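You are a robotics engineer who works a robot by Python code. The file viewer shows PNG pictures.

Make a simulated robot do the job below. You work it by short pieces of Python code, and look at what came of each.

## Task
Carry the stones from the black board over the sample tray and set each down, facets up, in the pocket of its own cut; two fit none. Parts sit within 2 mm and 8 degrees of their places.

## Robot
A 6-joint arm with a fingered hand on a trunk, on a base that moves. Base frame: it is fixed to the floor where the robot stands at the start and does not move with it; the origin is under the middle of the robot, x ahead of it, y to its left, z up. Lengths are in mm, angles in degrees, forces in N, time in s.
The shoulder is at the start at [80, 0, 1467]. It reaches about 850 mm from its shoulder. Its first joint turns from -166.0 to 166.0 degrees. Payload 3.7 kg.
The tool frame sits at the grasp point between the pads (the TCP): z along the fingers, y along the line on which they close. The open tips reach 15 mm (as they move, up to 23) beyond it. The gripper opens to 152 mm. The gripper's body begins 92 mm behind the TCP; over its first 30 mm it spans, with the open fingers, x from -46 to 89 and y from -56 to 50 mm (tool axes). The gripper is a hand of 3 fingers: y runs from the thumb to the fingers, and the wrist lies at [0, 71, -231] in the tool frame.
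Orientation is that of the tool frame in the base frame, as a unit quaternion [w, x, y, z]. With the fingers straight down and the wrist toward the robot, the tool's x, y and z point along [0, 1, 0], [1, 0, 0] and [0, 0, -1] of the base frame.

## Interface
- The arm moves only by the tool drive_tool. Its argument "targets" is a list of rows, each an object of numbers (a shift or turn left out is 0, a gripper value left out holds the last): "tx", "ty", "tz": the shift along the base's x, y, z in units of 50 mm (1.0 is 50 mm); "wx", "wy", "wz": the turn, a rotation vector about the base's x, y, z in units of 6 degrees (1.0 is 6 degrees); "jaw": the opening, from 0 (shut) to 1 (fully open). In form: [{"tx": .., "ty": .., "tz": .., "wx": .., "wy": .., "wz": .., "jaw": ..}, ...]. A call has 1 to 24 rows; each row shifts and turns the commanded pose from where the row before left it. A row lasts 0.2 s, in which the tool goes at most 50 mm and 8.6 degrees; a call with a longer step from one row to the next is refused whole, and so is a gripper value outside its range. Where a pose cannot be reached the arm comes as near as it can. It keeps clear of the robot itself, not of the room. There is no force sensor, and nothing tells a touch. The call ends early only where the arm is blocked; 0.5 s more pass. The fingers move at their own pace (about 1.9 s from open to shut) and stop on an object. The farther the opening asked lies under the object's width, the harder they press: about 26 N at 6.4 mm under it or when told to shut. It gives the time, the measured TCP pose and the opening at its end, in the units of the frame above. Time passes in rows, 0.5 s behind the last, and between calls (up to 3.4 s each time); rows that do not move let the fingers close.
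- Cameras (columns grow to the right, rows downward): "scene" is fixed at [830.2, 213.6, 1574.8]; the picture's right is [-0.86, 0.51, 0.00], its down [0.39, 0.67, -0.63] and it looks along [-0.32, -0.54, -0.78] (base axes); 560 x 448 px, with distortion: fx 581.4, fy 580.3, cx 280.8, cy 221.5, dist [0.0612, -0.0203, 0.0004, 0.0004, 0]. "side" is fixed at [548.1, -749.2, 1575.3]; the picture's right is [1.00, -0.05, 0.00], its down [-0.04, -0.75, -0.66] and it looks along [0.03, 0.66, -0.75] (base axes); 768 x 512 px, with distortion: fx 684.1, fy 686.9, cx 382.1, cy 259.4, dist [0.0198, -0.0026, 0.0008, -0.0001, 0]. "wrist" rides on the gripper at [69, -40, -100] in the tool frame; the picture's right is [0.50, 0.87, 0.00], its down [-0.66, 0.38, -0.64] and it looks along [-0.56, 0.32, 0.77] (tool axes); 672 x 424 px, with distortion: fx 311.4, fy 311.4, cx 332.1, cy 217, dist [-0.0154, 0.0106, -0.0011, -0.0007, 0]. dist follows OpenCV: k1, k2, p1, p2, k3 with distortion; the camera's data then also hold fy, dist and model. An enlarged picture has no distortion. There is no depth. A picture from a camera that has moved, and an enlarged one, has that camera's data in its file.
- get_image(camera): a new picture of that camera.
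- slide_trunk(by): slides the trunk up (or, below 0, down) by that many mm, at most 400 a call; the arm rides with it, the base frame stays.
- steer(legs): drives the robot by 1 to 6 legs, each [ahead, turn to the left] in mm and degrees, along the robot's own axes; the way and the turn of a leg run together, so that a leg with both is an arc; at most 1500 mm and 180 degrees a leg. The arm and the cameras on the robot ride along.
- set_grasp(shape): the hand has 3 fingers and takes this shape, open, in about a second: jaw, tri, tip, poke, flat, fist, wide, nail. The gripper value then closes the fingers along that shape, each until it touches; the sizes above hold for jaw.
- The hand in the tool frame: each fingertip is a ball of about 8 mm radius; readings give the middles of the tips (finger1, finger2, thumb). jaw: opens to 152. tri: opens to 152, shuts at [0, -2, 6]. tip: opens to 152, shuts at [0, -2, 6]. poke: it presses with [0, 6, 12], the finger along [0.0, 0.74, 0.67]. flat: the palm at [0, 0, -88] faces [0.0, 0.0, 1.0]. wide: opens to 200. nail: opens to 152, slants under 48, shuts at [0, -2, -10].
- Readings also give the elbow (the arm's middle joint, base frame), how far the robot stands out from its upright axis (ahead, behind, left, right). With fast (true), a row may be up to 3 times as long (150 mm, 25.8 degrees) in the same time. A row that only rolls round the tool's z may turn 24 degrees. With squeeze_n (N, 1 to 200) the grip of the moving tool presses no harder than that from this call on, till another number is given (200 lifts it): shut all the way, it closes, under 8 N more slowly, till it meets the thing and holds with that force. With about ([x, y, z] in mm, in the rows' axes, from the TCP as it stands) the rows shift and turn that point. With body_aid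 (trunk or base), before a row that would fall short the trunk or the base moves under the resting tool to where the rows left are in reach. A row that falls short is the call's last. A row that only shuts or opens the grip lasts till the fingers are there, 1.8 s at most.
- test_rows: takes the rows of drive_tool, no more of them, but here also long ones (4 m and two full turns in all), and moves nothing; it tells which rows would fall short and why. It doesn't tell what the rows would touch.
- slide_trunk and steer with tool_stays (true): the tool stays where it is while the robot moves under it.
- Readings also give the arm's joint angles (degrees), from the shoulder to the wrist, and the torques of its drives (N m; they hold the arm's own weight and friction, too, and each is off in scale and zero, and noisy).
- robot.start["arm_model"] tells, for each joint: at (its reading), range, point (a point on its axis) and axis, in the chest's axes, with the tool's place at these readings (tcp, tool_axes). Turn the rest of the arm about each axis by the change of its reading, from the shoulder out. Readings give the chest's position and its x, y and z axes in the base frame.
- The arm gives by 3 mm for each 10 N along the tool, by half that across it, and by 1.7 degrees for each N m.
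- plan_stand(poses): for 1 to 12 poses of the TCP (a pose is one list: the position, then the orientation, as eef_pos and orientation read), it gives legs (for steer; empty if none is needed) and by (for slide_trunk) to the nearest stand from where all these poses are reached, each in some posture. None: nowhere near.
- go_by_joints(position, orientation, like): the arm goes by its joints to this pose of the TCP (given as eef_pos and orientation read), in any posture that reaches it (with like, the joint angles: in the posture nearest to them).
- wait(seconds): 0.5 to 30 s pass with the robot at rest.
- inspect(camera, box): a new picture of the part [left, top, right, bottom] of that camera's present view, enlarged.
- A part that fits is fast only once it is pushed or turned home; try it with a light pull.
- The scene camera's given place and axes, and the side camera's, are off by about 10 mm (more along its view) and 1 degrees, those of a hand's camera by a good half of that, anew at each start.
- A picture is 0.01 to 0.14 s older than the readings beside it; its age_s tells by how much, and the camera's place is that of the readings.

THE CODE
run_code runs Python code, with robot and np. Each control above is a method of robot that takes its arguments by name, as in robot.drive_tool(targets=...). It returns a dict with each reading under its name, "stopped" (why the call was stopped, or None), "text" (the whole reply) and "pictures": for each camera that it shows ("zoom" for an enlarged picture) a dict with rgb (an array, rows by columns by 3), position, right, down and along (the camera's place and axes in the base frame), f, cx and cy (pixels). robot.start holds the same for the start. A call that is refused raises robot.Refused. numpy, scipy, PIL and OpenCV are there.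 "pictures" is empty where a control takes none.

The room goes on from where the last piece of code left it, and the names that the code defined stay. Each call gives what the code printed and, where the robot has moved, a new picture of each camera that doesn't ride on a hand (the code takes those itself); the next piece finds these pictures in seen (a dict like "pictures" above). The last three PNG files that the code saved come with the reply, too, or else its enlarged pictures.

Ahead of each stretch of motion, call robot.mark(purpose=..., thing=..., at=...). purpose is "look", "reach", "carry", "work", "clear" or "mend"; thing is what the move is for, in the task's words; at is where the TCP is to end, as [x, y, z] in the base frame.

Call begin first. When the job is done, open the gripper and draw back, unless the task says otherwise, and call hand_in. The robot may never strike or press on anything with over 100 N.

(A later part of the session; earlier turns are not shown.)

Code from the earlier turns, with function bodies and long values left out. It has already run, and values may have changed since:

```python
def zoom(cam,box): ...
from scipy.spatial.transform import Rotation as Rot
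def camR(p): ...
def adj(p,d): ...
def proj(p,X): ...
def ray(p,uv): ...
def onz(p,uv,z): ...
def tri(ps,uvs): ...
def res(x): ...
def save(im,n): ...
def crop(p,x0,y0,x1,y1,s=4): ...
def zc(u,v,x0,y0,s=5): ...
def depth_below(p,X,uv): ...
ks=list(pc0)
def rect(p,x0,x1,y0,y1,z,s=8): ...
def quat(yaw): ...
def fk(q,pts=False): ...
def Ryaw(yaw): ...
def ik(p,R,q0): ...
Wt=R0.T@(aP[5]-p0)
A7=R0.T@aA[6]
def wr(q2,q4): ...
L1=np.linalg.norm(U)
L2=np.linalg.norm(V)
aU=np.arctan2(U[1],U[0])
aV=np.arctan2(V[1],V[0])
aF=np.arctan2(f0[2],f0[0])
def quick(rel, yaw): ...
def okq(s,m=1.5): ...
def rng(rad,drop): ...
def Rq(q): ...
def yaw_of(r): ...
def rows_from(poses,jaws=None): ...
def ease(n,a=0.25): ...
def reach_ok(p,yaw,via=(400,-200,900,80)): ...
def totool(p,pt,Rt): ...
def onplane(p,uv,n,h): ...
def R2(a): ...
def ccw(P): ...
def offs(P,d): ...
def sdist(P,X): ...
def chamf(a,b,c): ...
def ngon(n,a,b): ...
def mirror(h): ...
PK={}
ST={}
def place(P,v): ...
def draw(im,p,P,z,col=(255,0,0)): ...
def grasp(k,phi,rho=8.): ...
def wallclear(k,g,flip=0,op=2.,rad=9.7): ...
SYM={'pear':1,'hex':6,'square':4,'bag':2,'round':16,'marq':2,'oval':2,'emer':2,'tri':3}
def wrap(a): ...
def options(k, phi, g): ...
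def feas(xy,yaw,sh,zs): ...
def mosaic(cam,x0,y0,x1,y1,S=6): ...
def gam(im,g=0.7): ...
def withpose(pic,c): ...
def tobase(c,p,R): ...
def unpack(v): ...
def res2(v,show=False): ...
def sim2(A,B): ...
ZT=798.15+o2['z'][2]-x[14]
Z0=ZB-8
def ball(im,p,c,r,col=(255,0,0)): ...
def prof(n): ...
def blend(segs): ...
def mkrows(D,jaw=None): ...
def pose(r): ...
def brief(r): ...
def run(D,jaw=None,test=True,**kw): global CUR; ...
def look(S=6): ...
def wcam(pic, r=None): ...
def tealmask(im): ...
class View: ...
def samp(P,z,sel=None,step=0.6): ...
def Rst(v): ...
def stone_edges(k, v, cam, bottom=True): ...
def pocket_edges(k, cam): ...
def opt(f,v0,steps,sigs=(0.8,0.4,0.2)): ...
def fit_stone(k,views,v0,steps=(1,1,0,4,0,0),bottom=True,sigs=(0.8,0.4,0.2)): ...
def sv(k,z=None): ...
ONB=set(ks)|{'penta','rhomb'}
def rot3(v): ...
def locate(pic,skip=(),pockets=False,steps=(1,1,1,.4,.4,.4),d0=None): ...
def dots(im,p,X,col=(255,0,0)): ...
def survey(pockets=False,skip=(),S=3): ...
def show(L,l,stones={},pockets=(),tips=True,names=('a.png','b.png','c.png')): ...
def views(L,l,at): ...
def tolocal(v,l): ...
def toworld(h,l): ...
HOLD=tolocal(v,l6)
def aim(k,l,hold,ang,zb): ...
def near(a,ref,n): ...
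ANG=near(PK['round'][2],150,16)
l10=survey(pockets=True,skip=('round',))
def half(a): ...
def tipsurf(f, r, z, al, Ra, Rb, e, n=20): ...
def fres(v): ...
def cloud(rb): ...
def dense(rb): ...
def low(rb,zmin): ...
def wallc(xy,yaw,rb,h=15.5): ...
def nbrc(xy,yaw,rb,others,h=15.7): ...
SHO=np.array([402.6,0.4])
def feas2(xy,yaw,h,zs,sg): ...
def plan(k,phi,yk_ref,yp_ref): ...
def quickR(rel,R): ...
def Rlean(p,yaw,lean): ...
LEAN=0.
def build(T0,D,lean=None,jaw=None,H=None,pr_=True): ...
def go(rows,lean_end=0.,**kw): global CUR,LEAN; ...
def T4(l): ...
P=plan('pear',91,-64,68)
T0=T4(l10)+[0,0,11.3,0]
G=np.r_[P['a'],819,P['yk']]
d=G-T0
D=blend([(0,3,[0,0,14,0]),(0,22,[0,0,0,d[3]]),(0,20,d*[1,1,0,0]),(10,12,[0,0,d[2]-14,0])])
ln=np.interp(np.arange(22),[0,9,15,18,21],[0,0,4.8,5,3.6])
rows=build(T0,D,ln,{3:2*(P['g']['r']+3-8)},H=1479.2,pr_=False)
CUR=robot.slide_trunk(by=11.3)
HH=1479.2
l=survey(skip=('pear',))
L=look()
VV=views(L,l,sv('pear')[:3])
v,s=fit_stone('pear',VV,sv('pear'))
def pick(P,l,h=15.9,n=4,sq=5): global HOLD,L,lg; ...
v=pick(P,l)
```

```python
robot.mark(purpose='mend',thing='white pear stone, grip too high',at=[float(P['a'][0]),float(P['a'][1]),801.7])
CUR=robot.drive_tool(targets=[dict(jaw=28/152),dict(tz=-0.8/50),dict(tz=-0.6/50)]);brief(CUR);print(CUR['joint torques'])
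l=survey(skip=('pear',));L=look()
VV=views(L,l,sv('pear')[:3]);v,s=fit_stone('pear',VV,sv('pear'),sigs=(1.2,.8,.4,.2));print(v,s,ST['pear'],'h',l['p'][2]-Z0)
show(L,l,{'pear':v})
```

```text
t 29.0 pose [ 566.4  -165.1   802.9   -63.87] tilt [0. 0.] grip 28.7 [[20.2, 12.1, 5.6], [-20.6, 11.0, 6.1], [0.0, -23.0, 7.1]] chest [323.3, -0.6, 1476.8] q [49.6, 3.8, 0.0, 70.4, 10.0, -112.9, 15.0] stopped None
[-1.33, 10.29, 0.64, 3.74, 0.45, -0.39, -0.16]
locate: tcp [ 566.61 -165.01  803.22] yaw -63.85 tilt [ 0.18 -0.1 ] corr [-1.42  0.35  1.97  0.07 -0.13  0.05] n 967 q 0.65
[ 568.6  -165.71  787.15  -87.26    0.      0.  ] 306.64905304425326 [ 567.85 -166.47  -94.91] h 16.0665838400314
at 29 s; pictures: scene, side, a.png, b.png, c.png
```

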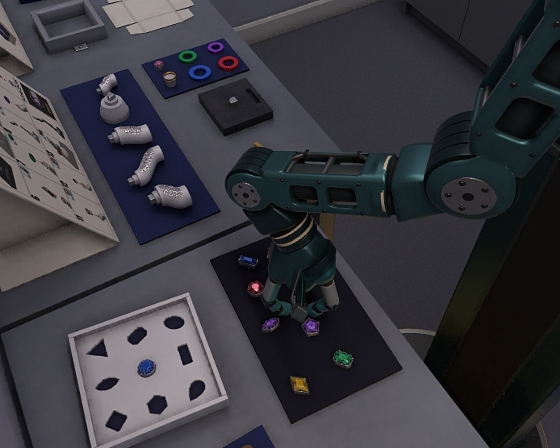

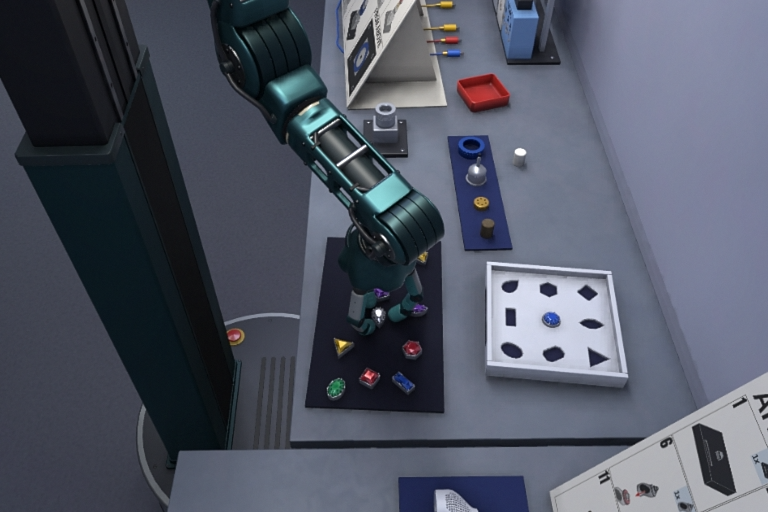

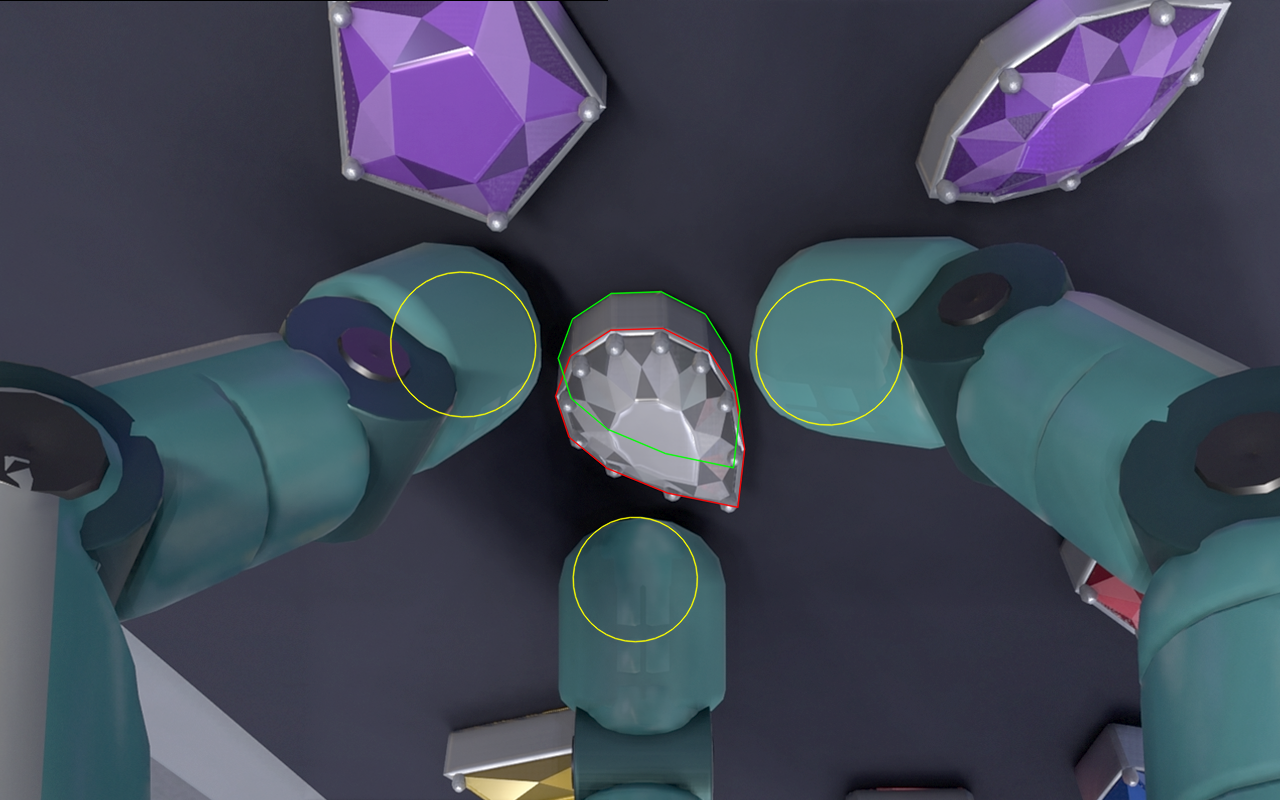

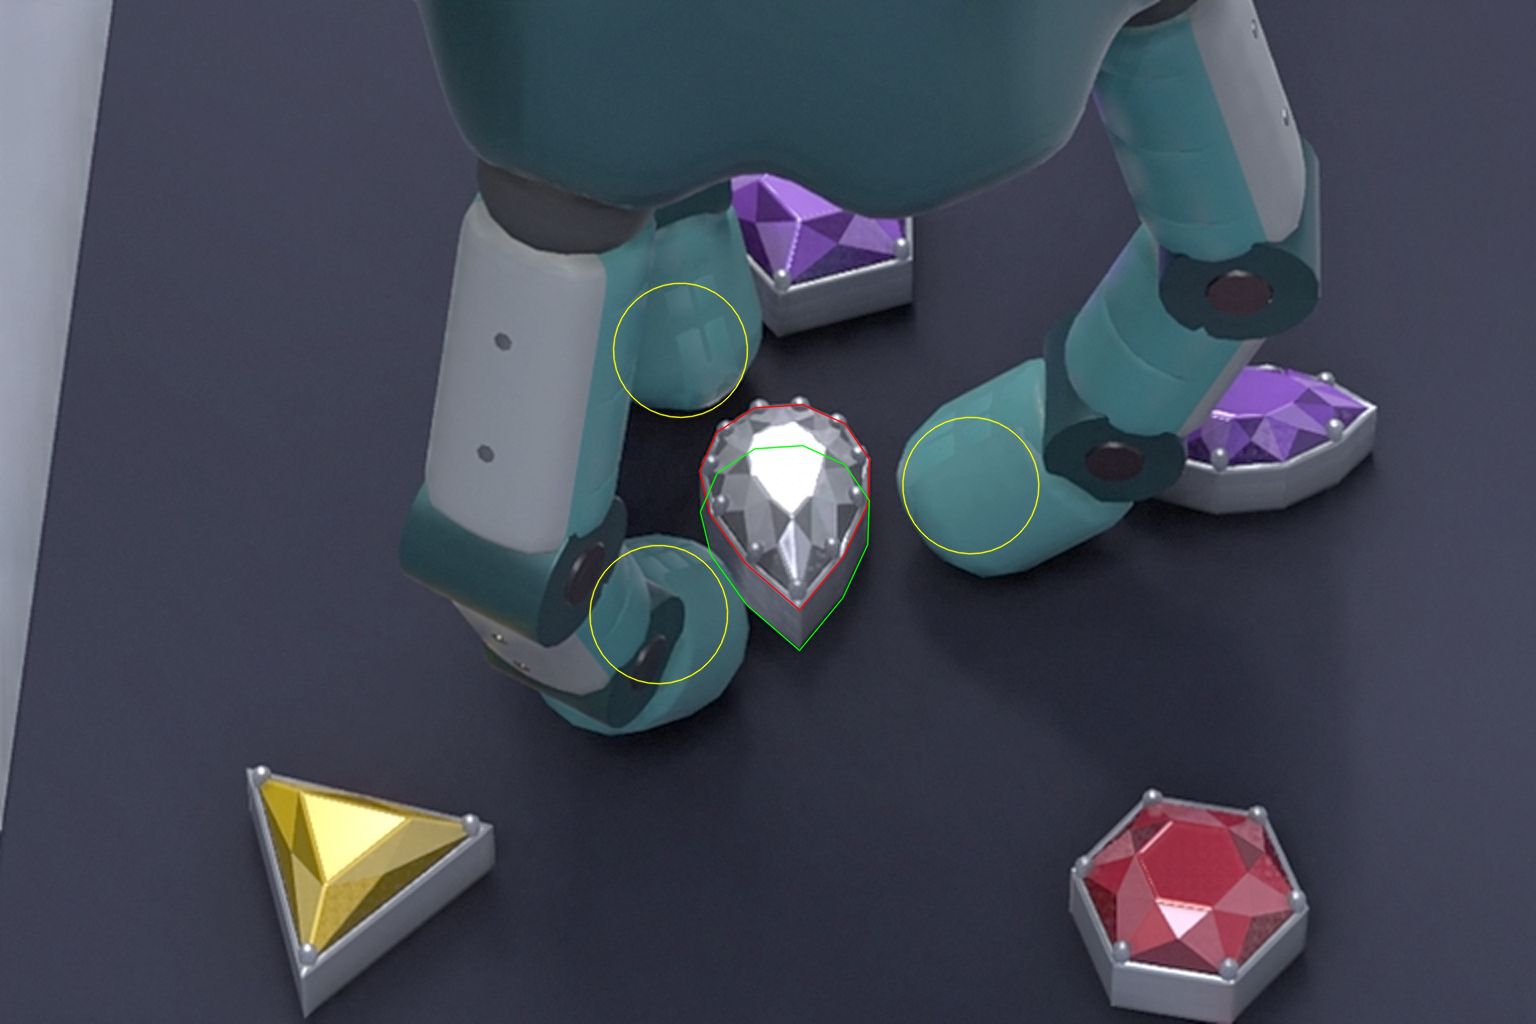

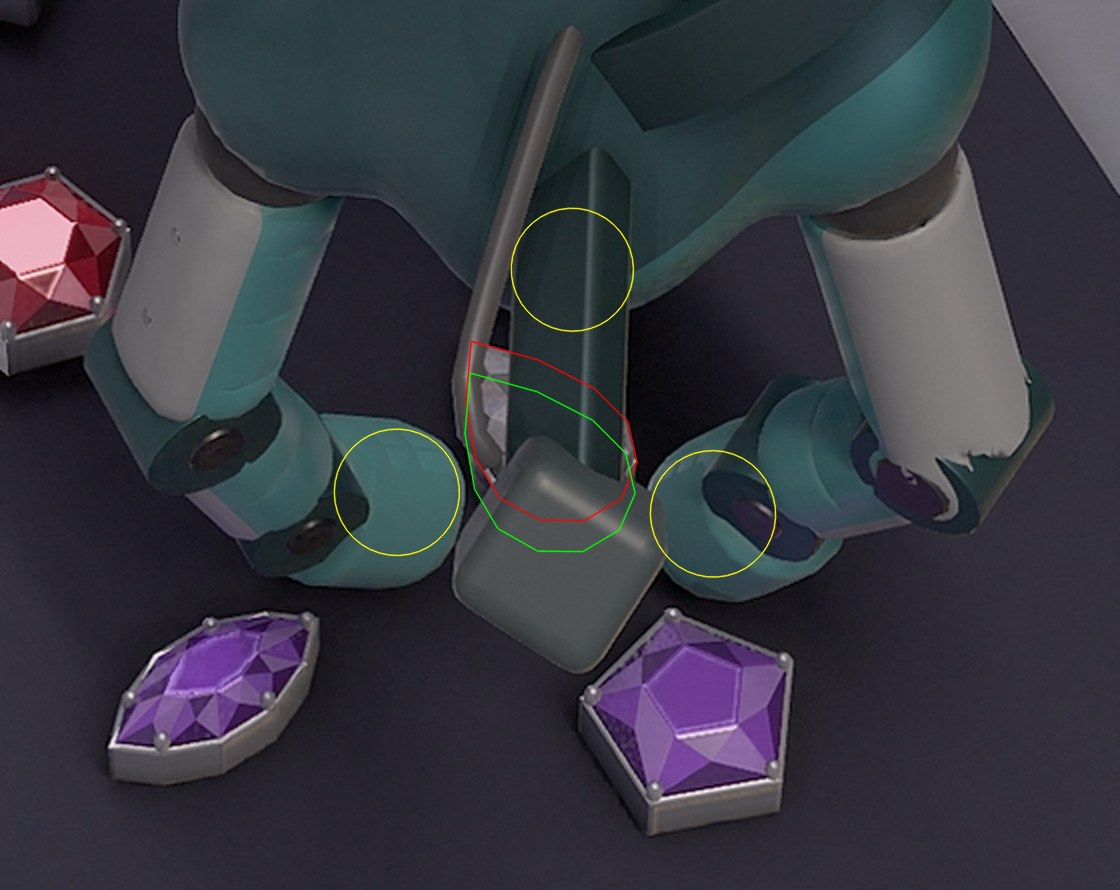

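```python
ST['pear']=v[[0,1,3]];P=plan('pear',90,-56,68)
G=np.r_[P['a'],Z0+14.9,P['yk']];d=G-T4(l);print(d)
go(build(T4(l),blend([(0,2,d)]),pr_=False));CMDz=803.06+d[2]
l=survey();print('h',l['p'][2]-Z0,T4(l)-G,CMDz)
```

```text
pear phi 90 yaw -57.3 -> 67.2 [ 567.13 -165.02] [ 763.21 -122.28] r 19.1 fr 14 ang [ -7.   4. -21.] wall held [-0.33 11.9  12.93] open [-2.45 11.12 12.15] nbr [(np.float64(2.2), 'marq'), (np.float64(1.5), 'marq')]
[ 0.53 -0.01 -1.17  6.6 ]
q6 min -112.7 q7 -12..-10 q2 min 4.4 slack min 67.5
t 29.9 pose [ 568.9  -164.7   799.9   -57.37] tilt [0.11 0.03] grip 28.3 [[20.2, 12.1, 5.6], [-18.9, 11.3, 6.0], [0.0, -23.0, 7.1]] chest [323.4, -0.6, 1476.9] q [48.0, 4.4, 0.0, 69.1, 6.7, -113.0, 9.8] stopped None
locate: tcp [ 567.76 -165.12  801.13] yaw -57.34 tilt [ 0.28 -0.01] corr [-1.71  0.88  0.5   0.01 -0.13  0.07] n 1245 q 0.68
h 13.983609077814549 [ 0.62 -0.1  -0.92 -0.09] 801.8934161599685
at 30 s; pictures: scene, side, 534_zoom.png, 535_zoom.png, 536_zoom.png
```

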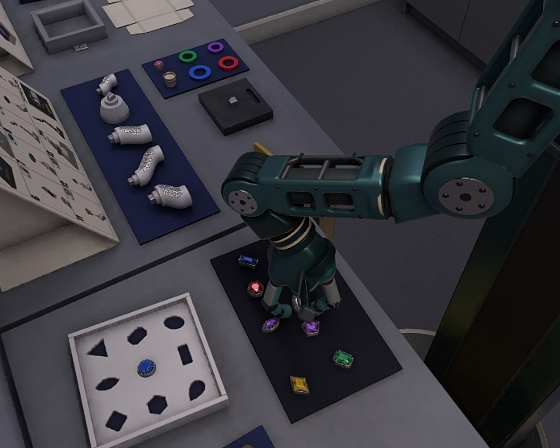

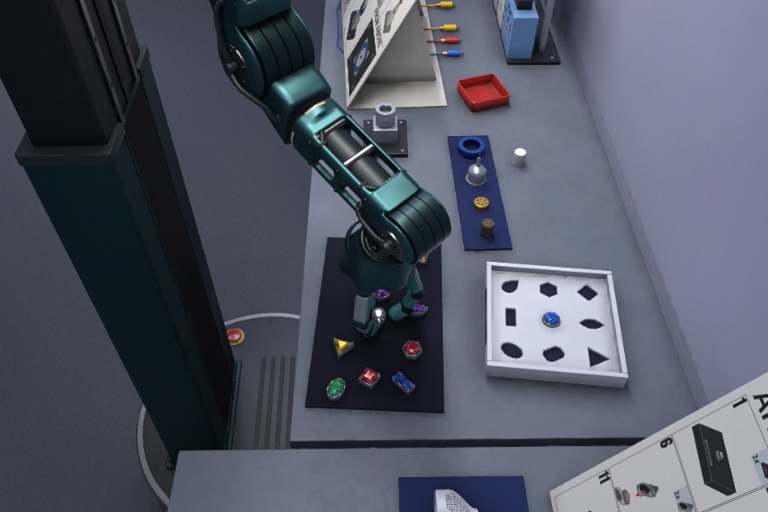

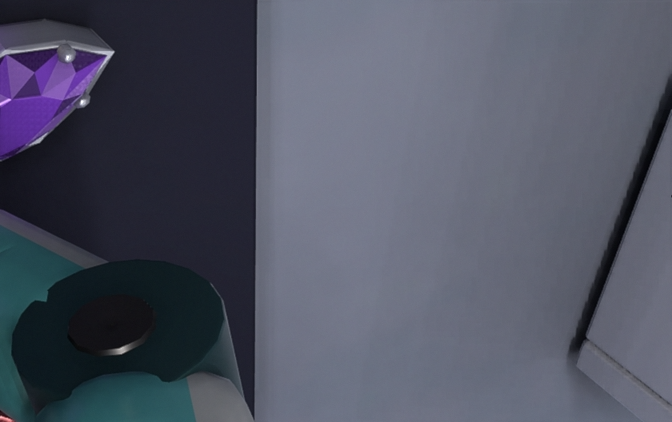

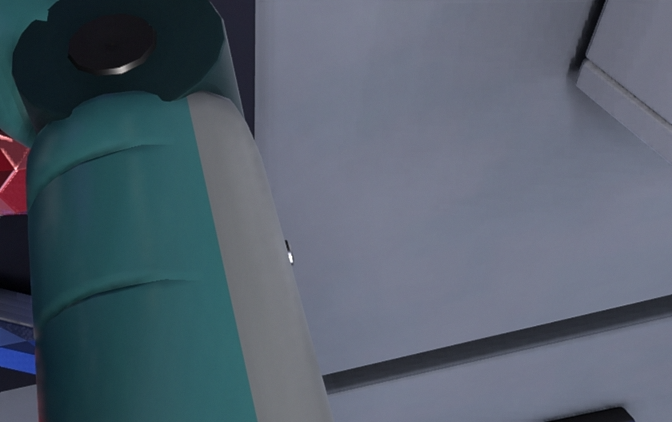

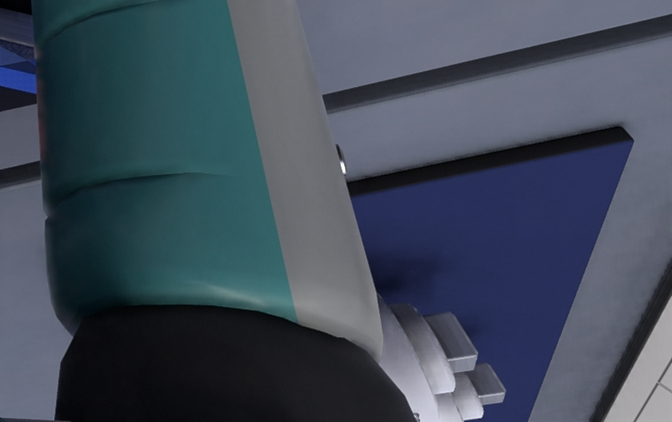

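```python
def close(k,sq=5):
    global CUR,L,HOLD,lg
    CUR=robot.drive_tool(targets=[dict(jaw=0.)],squeeze_n=sq);brief(CUR)
    lg=survey(skip=(k,));L=look()
    VV=views(L,lg,sv(k)[:3]);v,s=fit_stone(k,VV,sv(k),sigs=(.8,.4,.2));print('h %.2f'%(lg['p'][2]-Z0),'stone',v,'moved',v[[0,1,3]]-ST[k],s)
    HOLD=tolocal(v,lg);print('hold',HOLD['p']);show(L,lg,{k:v},tips=False);return v
l_open=l;v=close('pear')
```

```text
t 31.0 pose [ 568.7  -164.5   800.    -57.48] tilt [ 0.14 -0.08] grip 17.8 [[15.5, 8.4, 6.1], [-15.0, 8.5, 6.0], [0.5, -16.4, 6.0]] chest [323.5, -0.8, 1476.8] q [48.1, 4.3, 0.0, 69.3, 6.7, -113.0, 9.9] stopped None
locate: tcp [ 567.53 -164.91  801.26] yaw -57.43 tilt [ 0.22 -0.02] corr [-1.6   0.83  0.52  0.   -0.1   0.06] n 1026 q 0.68
h 14.11 stone [ 569.79 -166.9   787.15  -83.96    0.      0.  ] moved [ 1.19 -1.19  3.3 ] 164.80777359518848
hold [ 0.8   2.86 14.12]
at 31 s; pictures: scene, side, a.png, b.png, c.png
```

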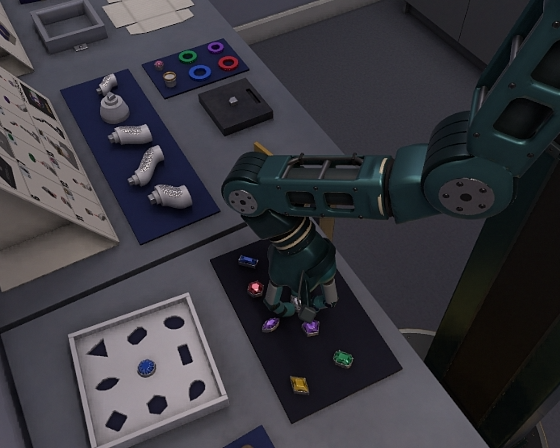

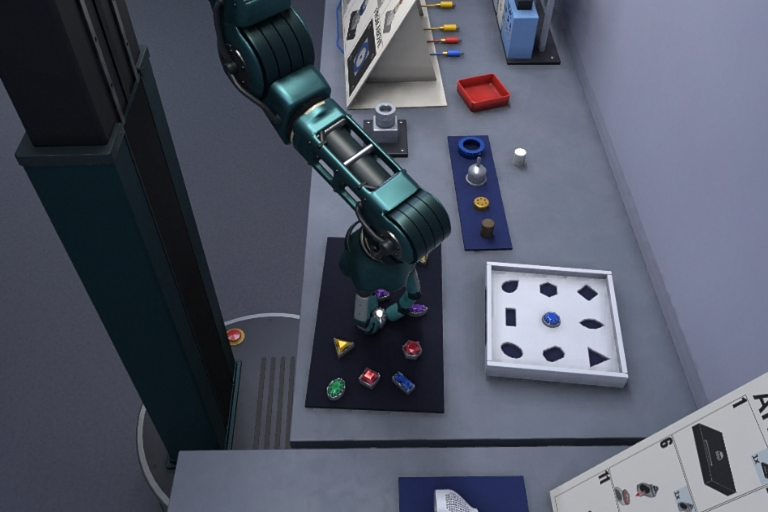

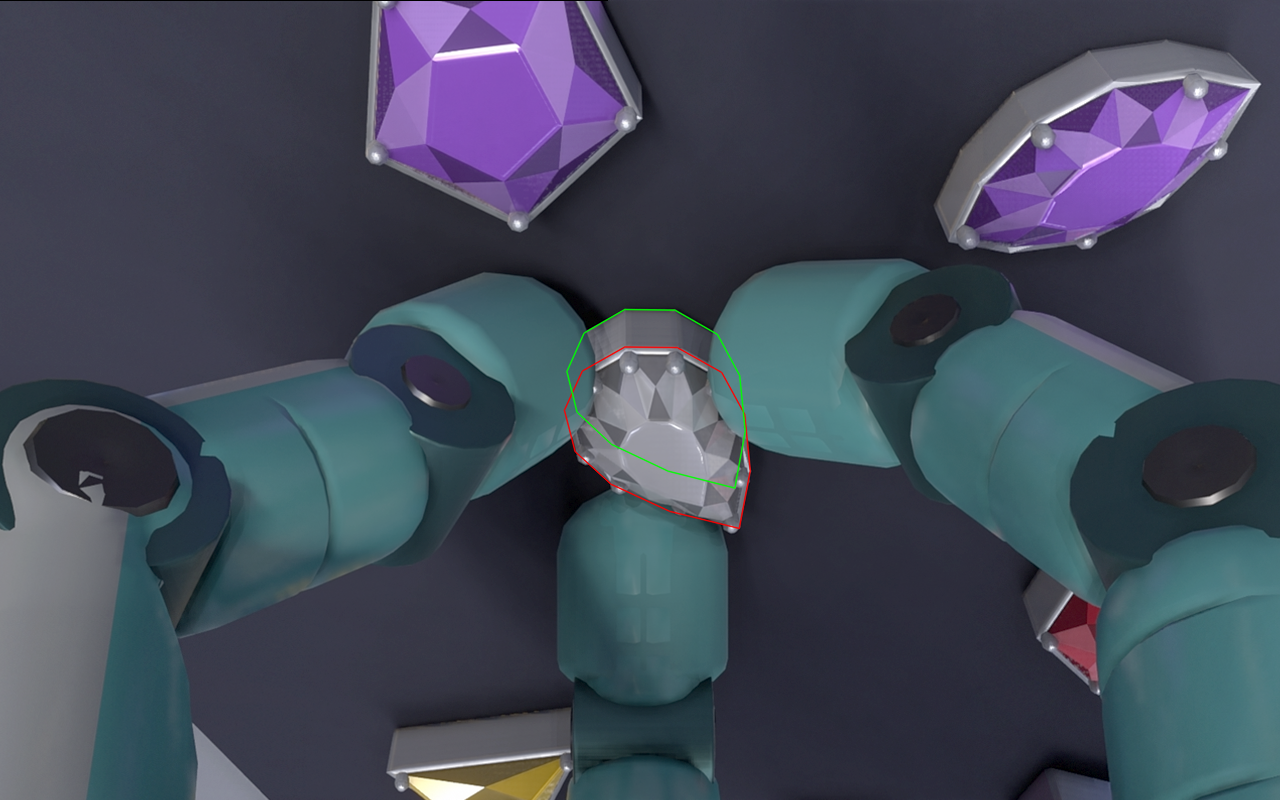

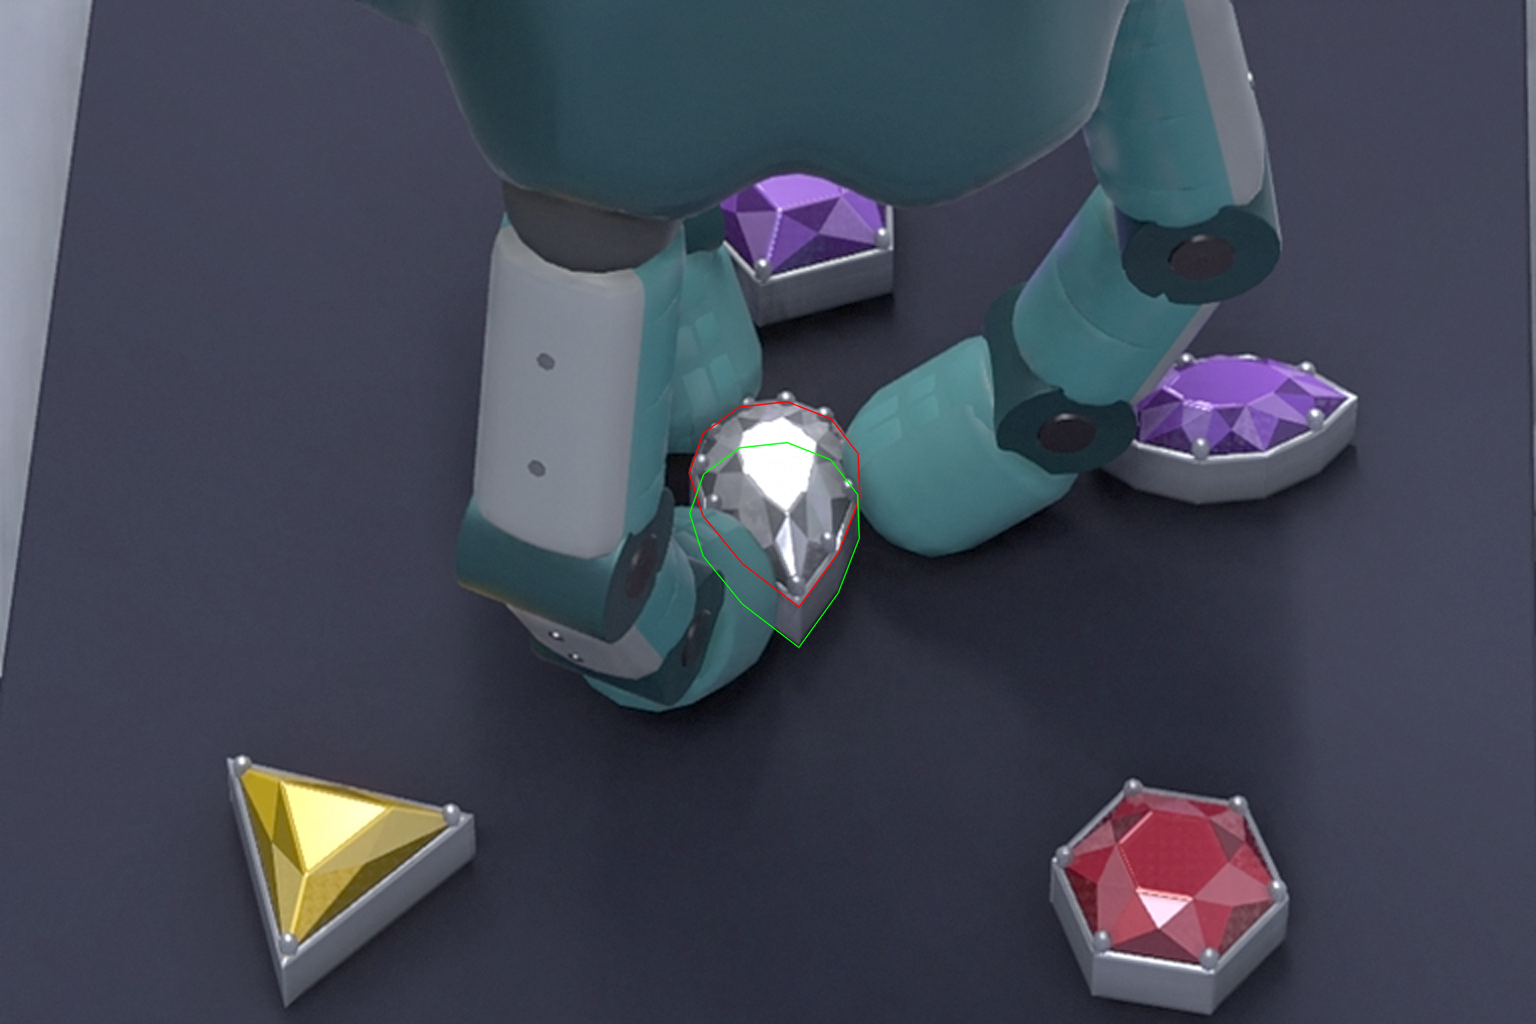

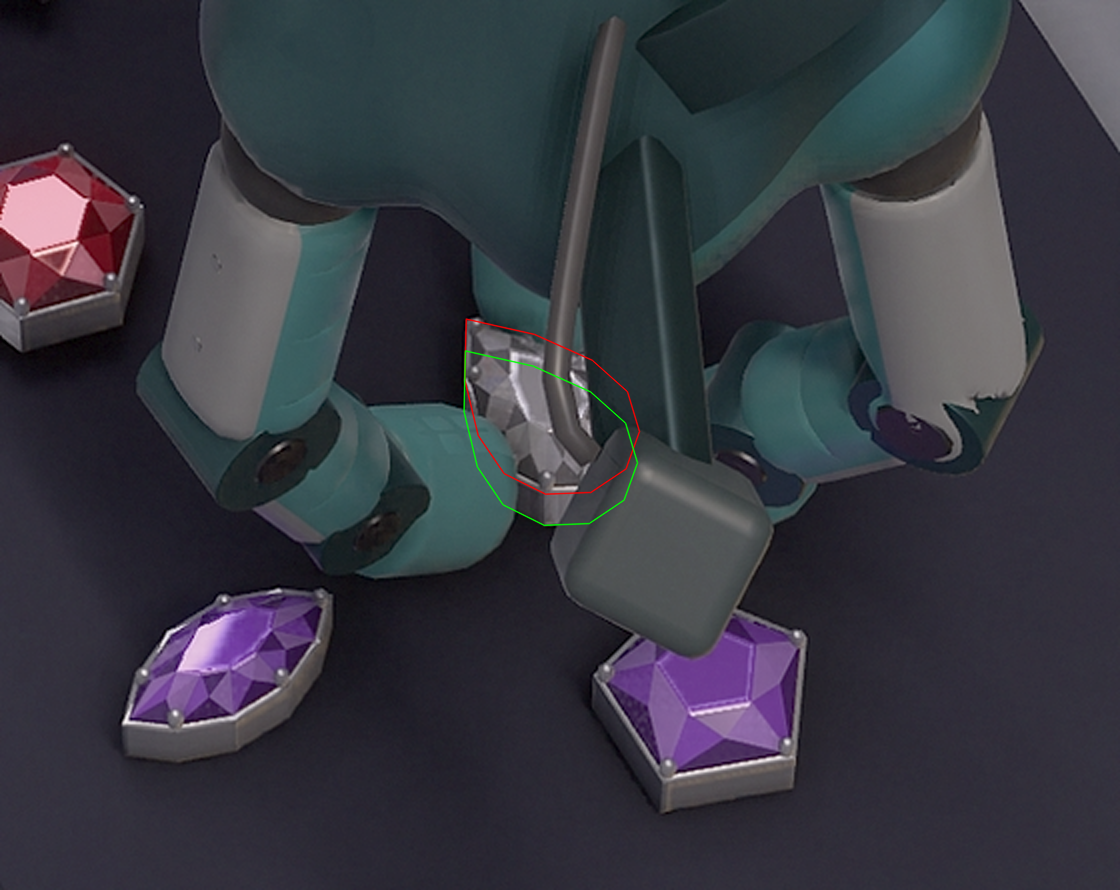

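```python
NAME={'round':'round blue stone','pear':'white pear stone','oval':'green oval stone','square':'red square stone','emer':'green octagon stone','marq':'purple marquise stone','bag':'blue baguette stone','hex':'red hexagon stone','tri':'yellow triangle stone'}
def autolean(T0,D,H,lim=-114.3,end=None):
    P=T0+np.cumsum(D,0);need=np.zeros(len(D))
    for i,p in enumerate(P):
        while quickR(p[:3]-np.r_[SHO,H],Rlean(p,p[3],need[i]))['q6']<lim and need[i]<12: need[i]+=0.1
    ln=need.copy()
    for i in range(len(D)): ln=np.maximum(ln,need[i]-1.0*np.abs(np.arange(len(D))-i))
    return ln
def carry_plan(k,l,yp_ref,zc=836,hov=5,H=None):
    global ANG
    v=toworld(HOLD,l);ANG=near(PK[k][2],v[3]+(yp_ref-l['yaw']),SYM[k]);d=aim(k,l,HOLD,ANG,ZT+hov);T0=T4(l);G=T0+d
    n=int(max(9,np.ceil(abs(d[3])/8.0+2),np.ceil(np.hypot(*d[:2])/32+2)));up=zc-T0[2]
    D=blend([(0,5,[0,0,up,0]),(2,n,d*[1,1,0,1]),(n+1,4,[0,0,d[2]-up,0])]);ln=autolean(T0,D,H or HH)
    print('goal',G,'wall',wallc(G[:2],G[3],CUR['grip_width']/2+8,HOLD['p'][2]),'lean max %.1f end %.1f'%(ln.max(),ln[-1]),len(D))
    return T0,D,ln,G
def measure(k,showit=True):
    global L
    l=survey(pockets=True,skip=(k,));L=look()
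    v0=toworld(HOLD,l);VV=views(L,l,v0[:3]);v,s=fit_stone(k,VV,v0,(1,1,1,4,0,0),bottom=False,sigs=(.5,.3,.2))
    vw,s=fit_stone(k,VV[:1],v0,(1,1,0,4,0,0),bottom=True,sigs=(.5,.3,.2))
    tg=np.r_[PK[k][:2],ZT,ANG];print('off pocket: by hold',v0[:4]-tg,'by 3 cams',v[:4]-tg,'wrist',vw[:4]-tg,'tilt',v0[4:])
    if showit: show(L,l,{k:v0},ks,tips=False)
    return l,v0,v,vw
HH=1477.
T0,D,ln,G=carry_plan('pear',lg,64);rows=build(T0,D,ln,pr_=False);print(ln)
ONB.discard('pear')
robot.mark(purpose='carry',thing=NAME['pear'],at=[float(G[0]),float(G[1]),812.])
go(rows,ln[-1]);l,v0,v,vw=measure('pear')
```

```text
goal [ 762.42 -123.65  816.76   63.74] wall [-1.42 14.37 10.7 ] lean max 10.5 end 0.0 23
q6 min -114.3 q7 -9..66 q2 min -3.2 slack min 22.9
[ 6.5  7.5  8.5  9.5 10.5 10.3  9.8  8.8  7.8  6.8  5.8  4.8  3.8  2.8  1.8  0.8  0.   0.   0.   0.   0.   0.   0. ]
t 36.1 pose [ 762.8  -124.1   817.2    63.65] tilt [ 0.14 -0.39] grip 17.5 [[15.5, 8.4, 6.1], [-15.0, 8.5, 6.0], [0.5, -16.4, 6.0]] chest [323.4, -0.6, 1476.9] q [8.8, 22.6, 0.0, 45.9, -38.3, -84.1, -62.8] stopped None
locate: tcp [ 762.3  -124.21  816.62] yaw 63.68 tilt [ 0.21 -0.27] corr [-1.63  0.71  0.62  0.09  0.1   0.11] n 1541 q 0.61
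off pocket: by hold [-0.05 -0.68  4.84 -0.06] by 3 cams [-2.02 -1.55  4.8   4.87] wrist [-0.42 -0.46  4.84 -1.27] tilt [-0.47 -0.31]
at 36 s; pictures: scene, side, a.png, b.png, c.png
```

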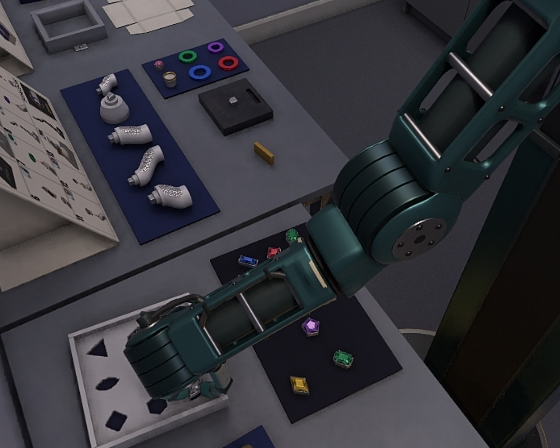

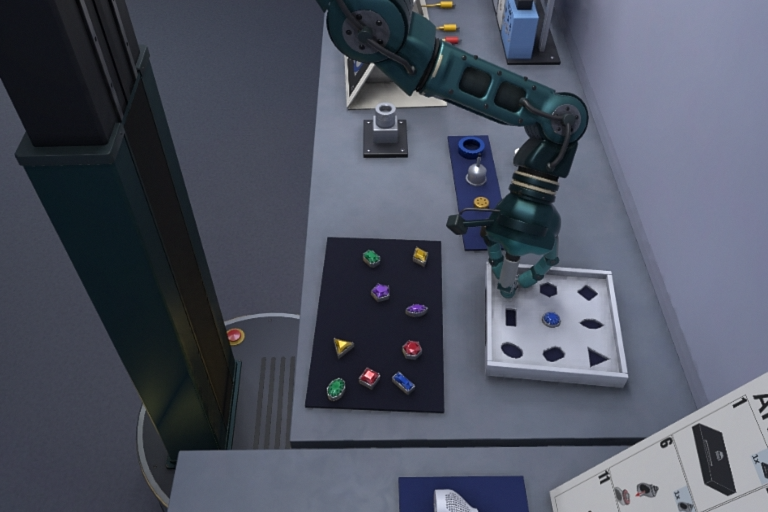

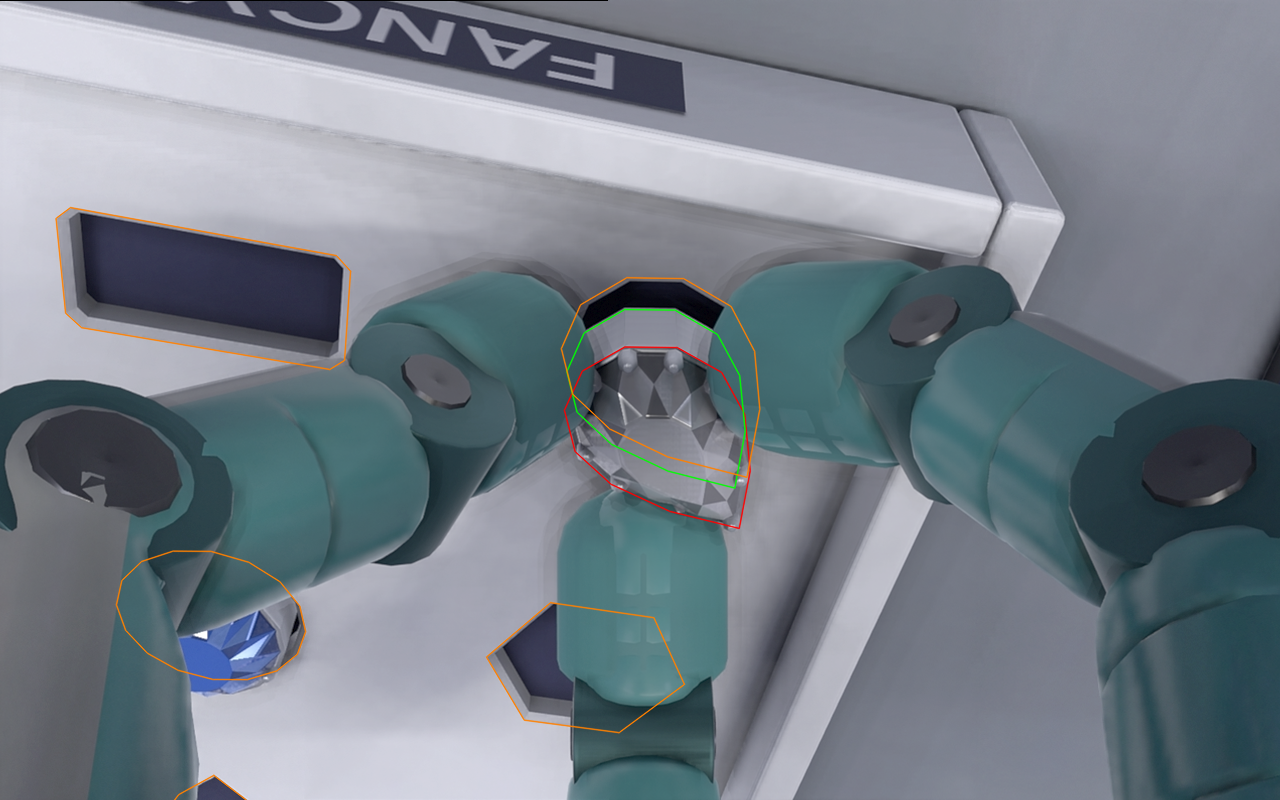

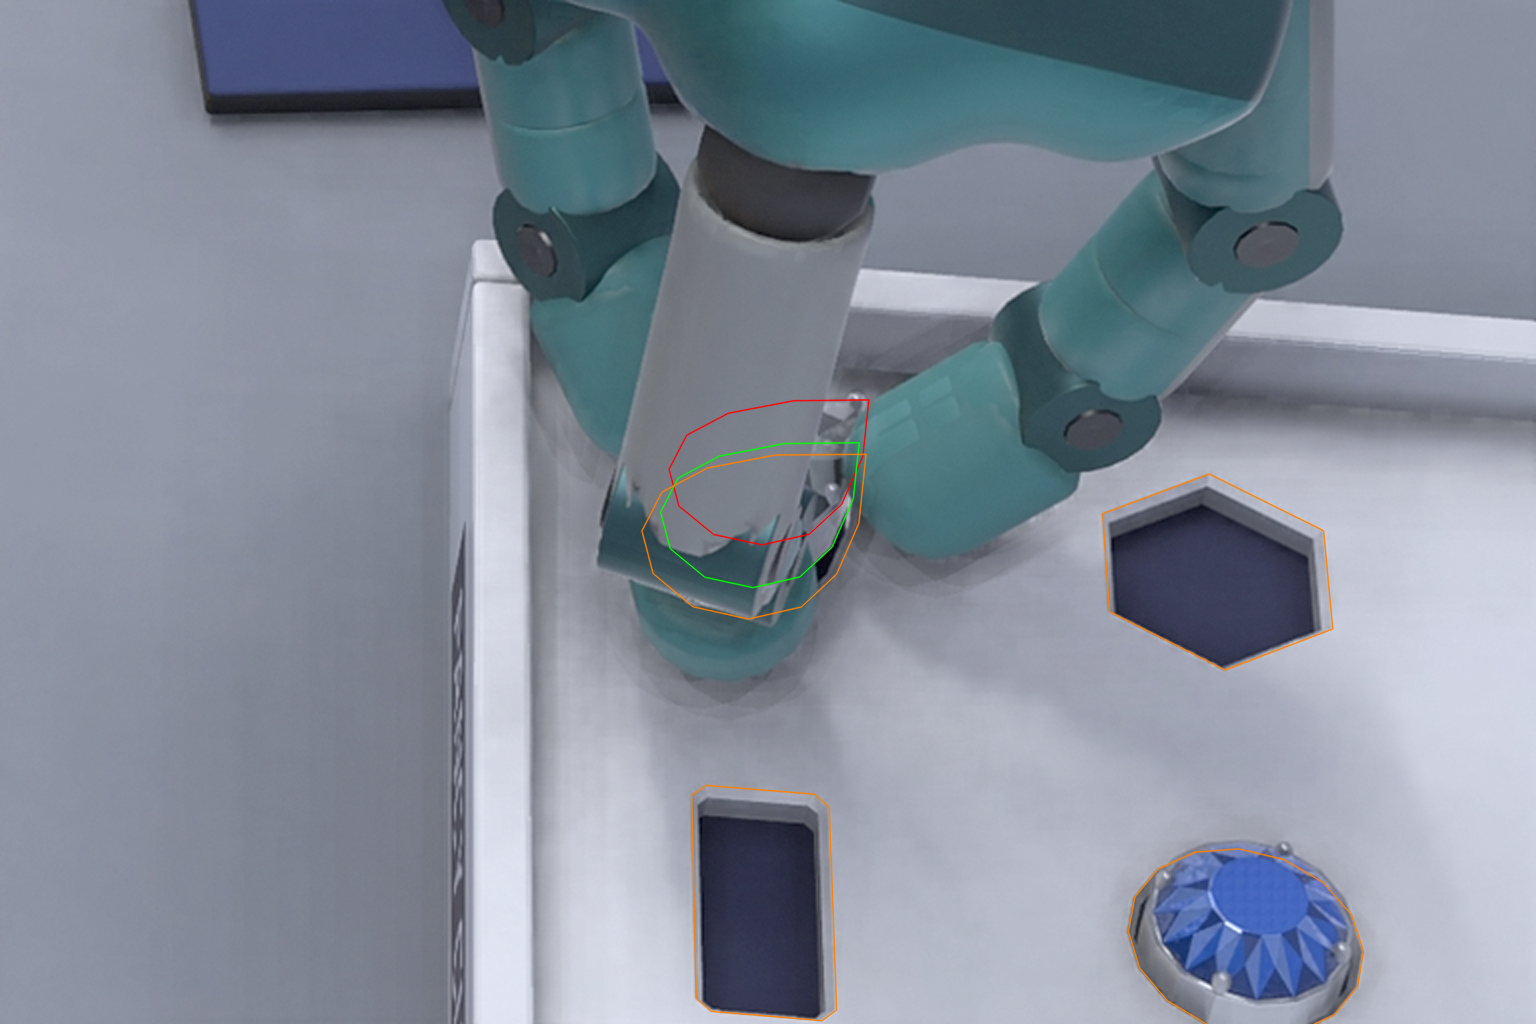

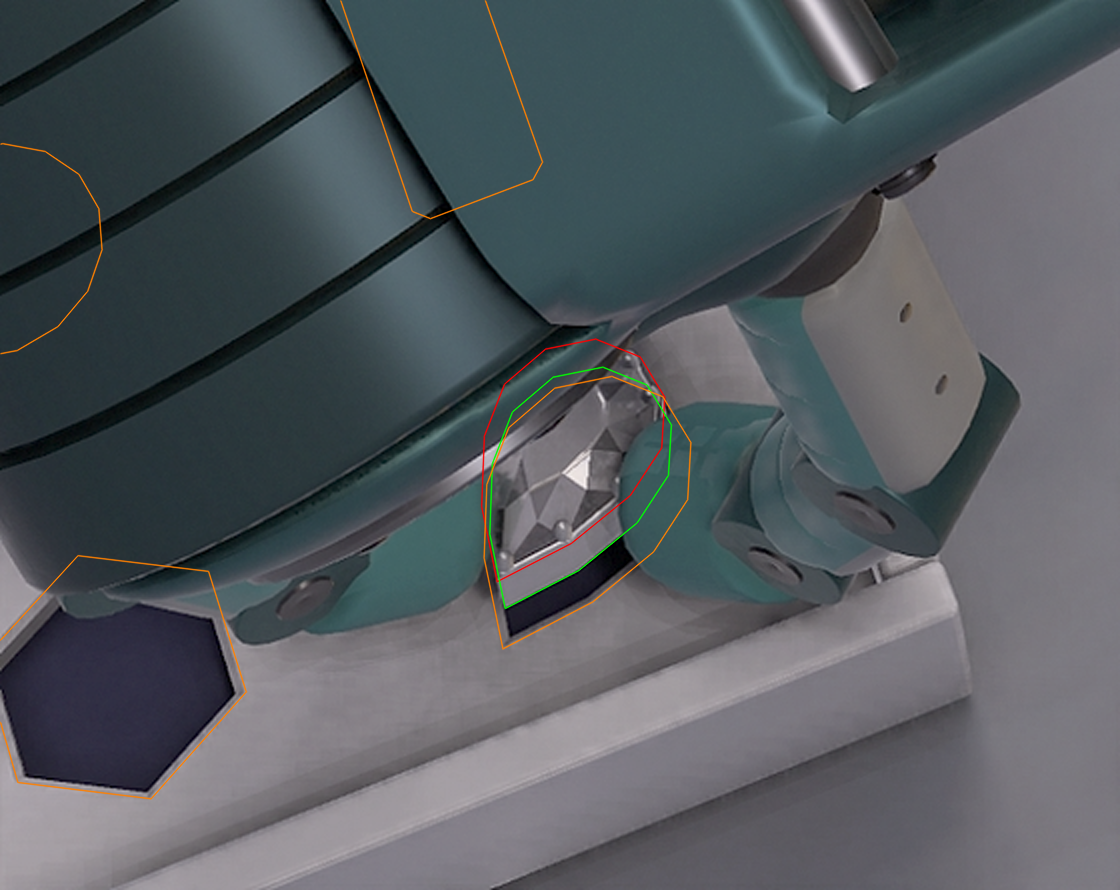

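```python
def mouth(k,l,off,dz=0.3):
    d=np.r_[-off[0],-off[1],dz-off[2],-off[3]];print('move',d)
    go(build(T4(l),blend([(0,2,d*[1,1,0,1]),(0,3,d*[0,0,1,0])]),pr_=False));o=measure(k);print('moved',T4(o[0])-T4(l));return o
l,v0,v,vw=mouth('pear',l,[-0.2,-0.6,4.8,-0.3])
```

```text
move [ 0.2  0.6 -4.5  0.3]
q6 min -83.6 q7 62..63 q2 min 23.2 slack min 19.6
t 37.0 pose [ 762.6  -124.4   812.1    64.23] tilt [ 0.15 -0.39] grip 17.5 [[15.5, 8.4, 6.1], [-15.0, 8.5, 6.0], [0.5, -16.4, 6.0]] chest [323.3, -0.6, 1476.9] q [8.7, 23.3, 0.0, 43.7, -38.5, -82.7, -62.1] stopped None
locate: tcp [ 762.4  -124.28  812.32] yaw 64.25 tilt [ 0.17 -0.24] corr [-2.6  -0.89  0.22  0.08  0.21  0.06] n 1576 q 0.60
off pocket: by hold [ 0.02 -0.73  0.54  0.51] by 3 cams [-0.36 -0.84  0.6   1.78] wrist [-0.47 -0.33  0.54  3.44] tilt [-0.43 -0.27]
moved [ 0.1  -0.07 -4.3   0.57]
at 37 s; pictures: scene, side, a.png, b.png, c.png
```

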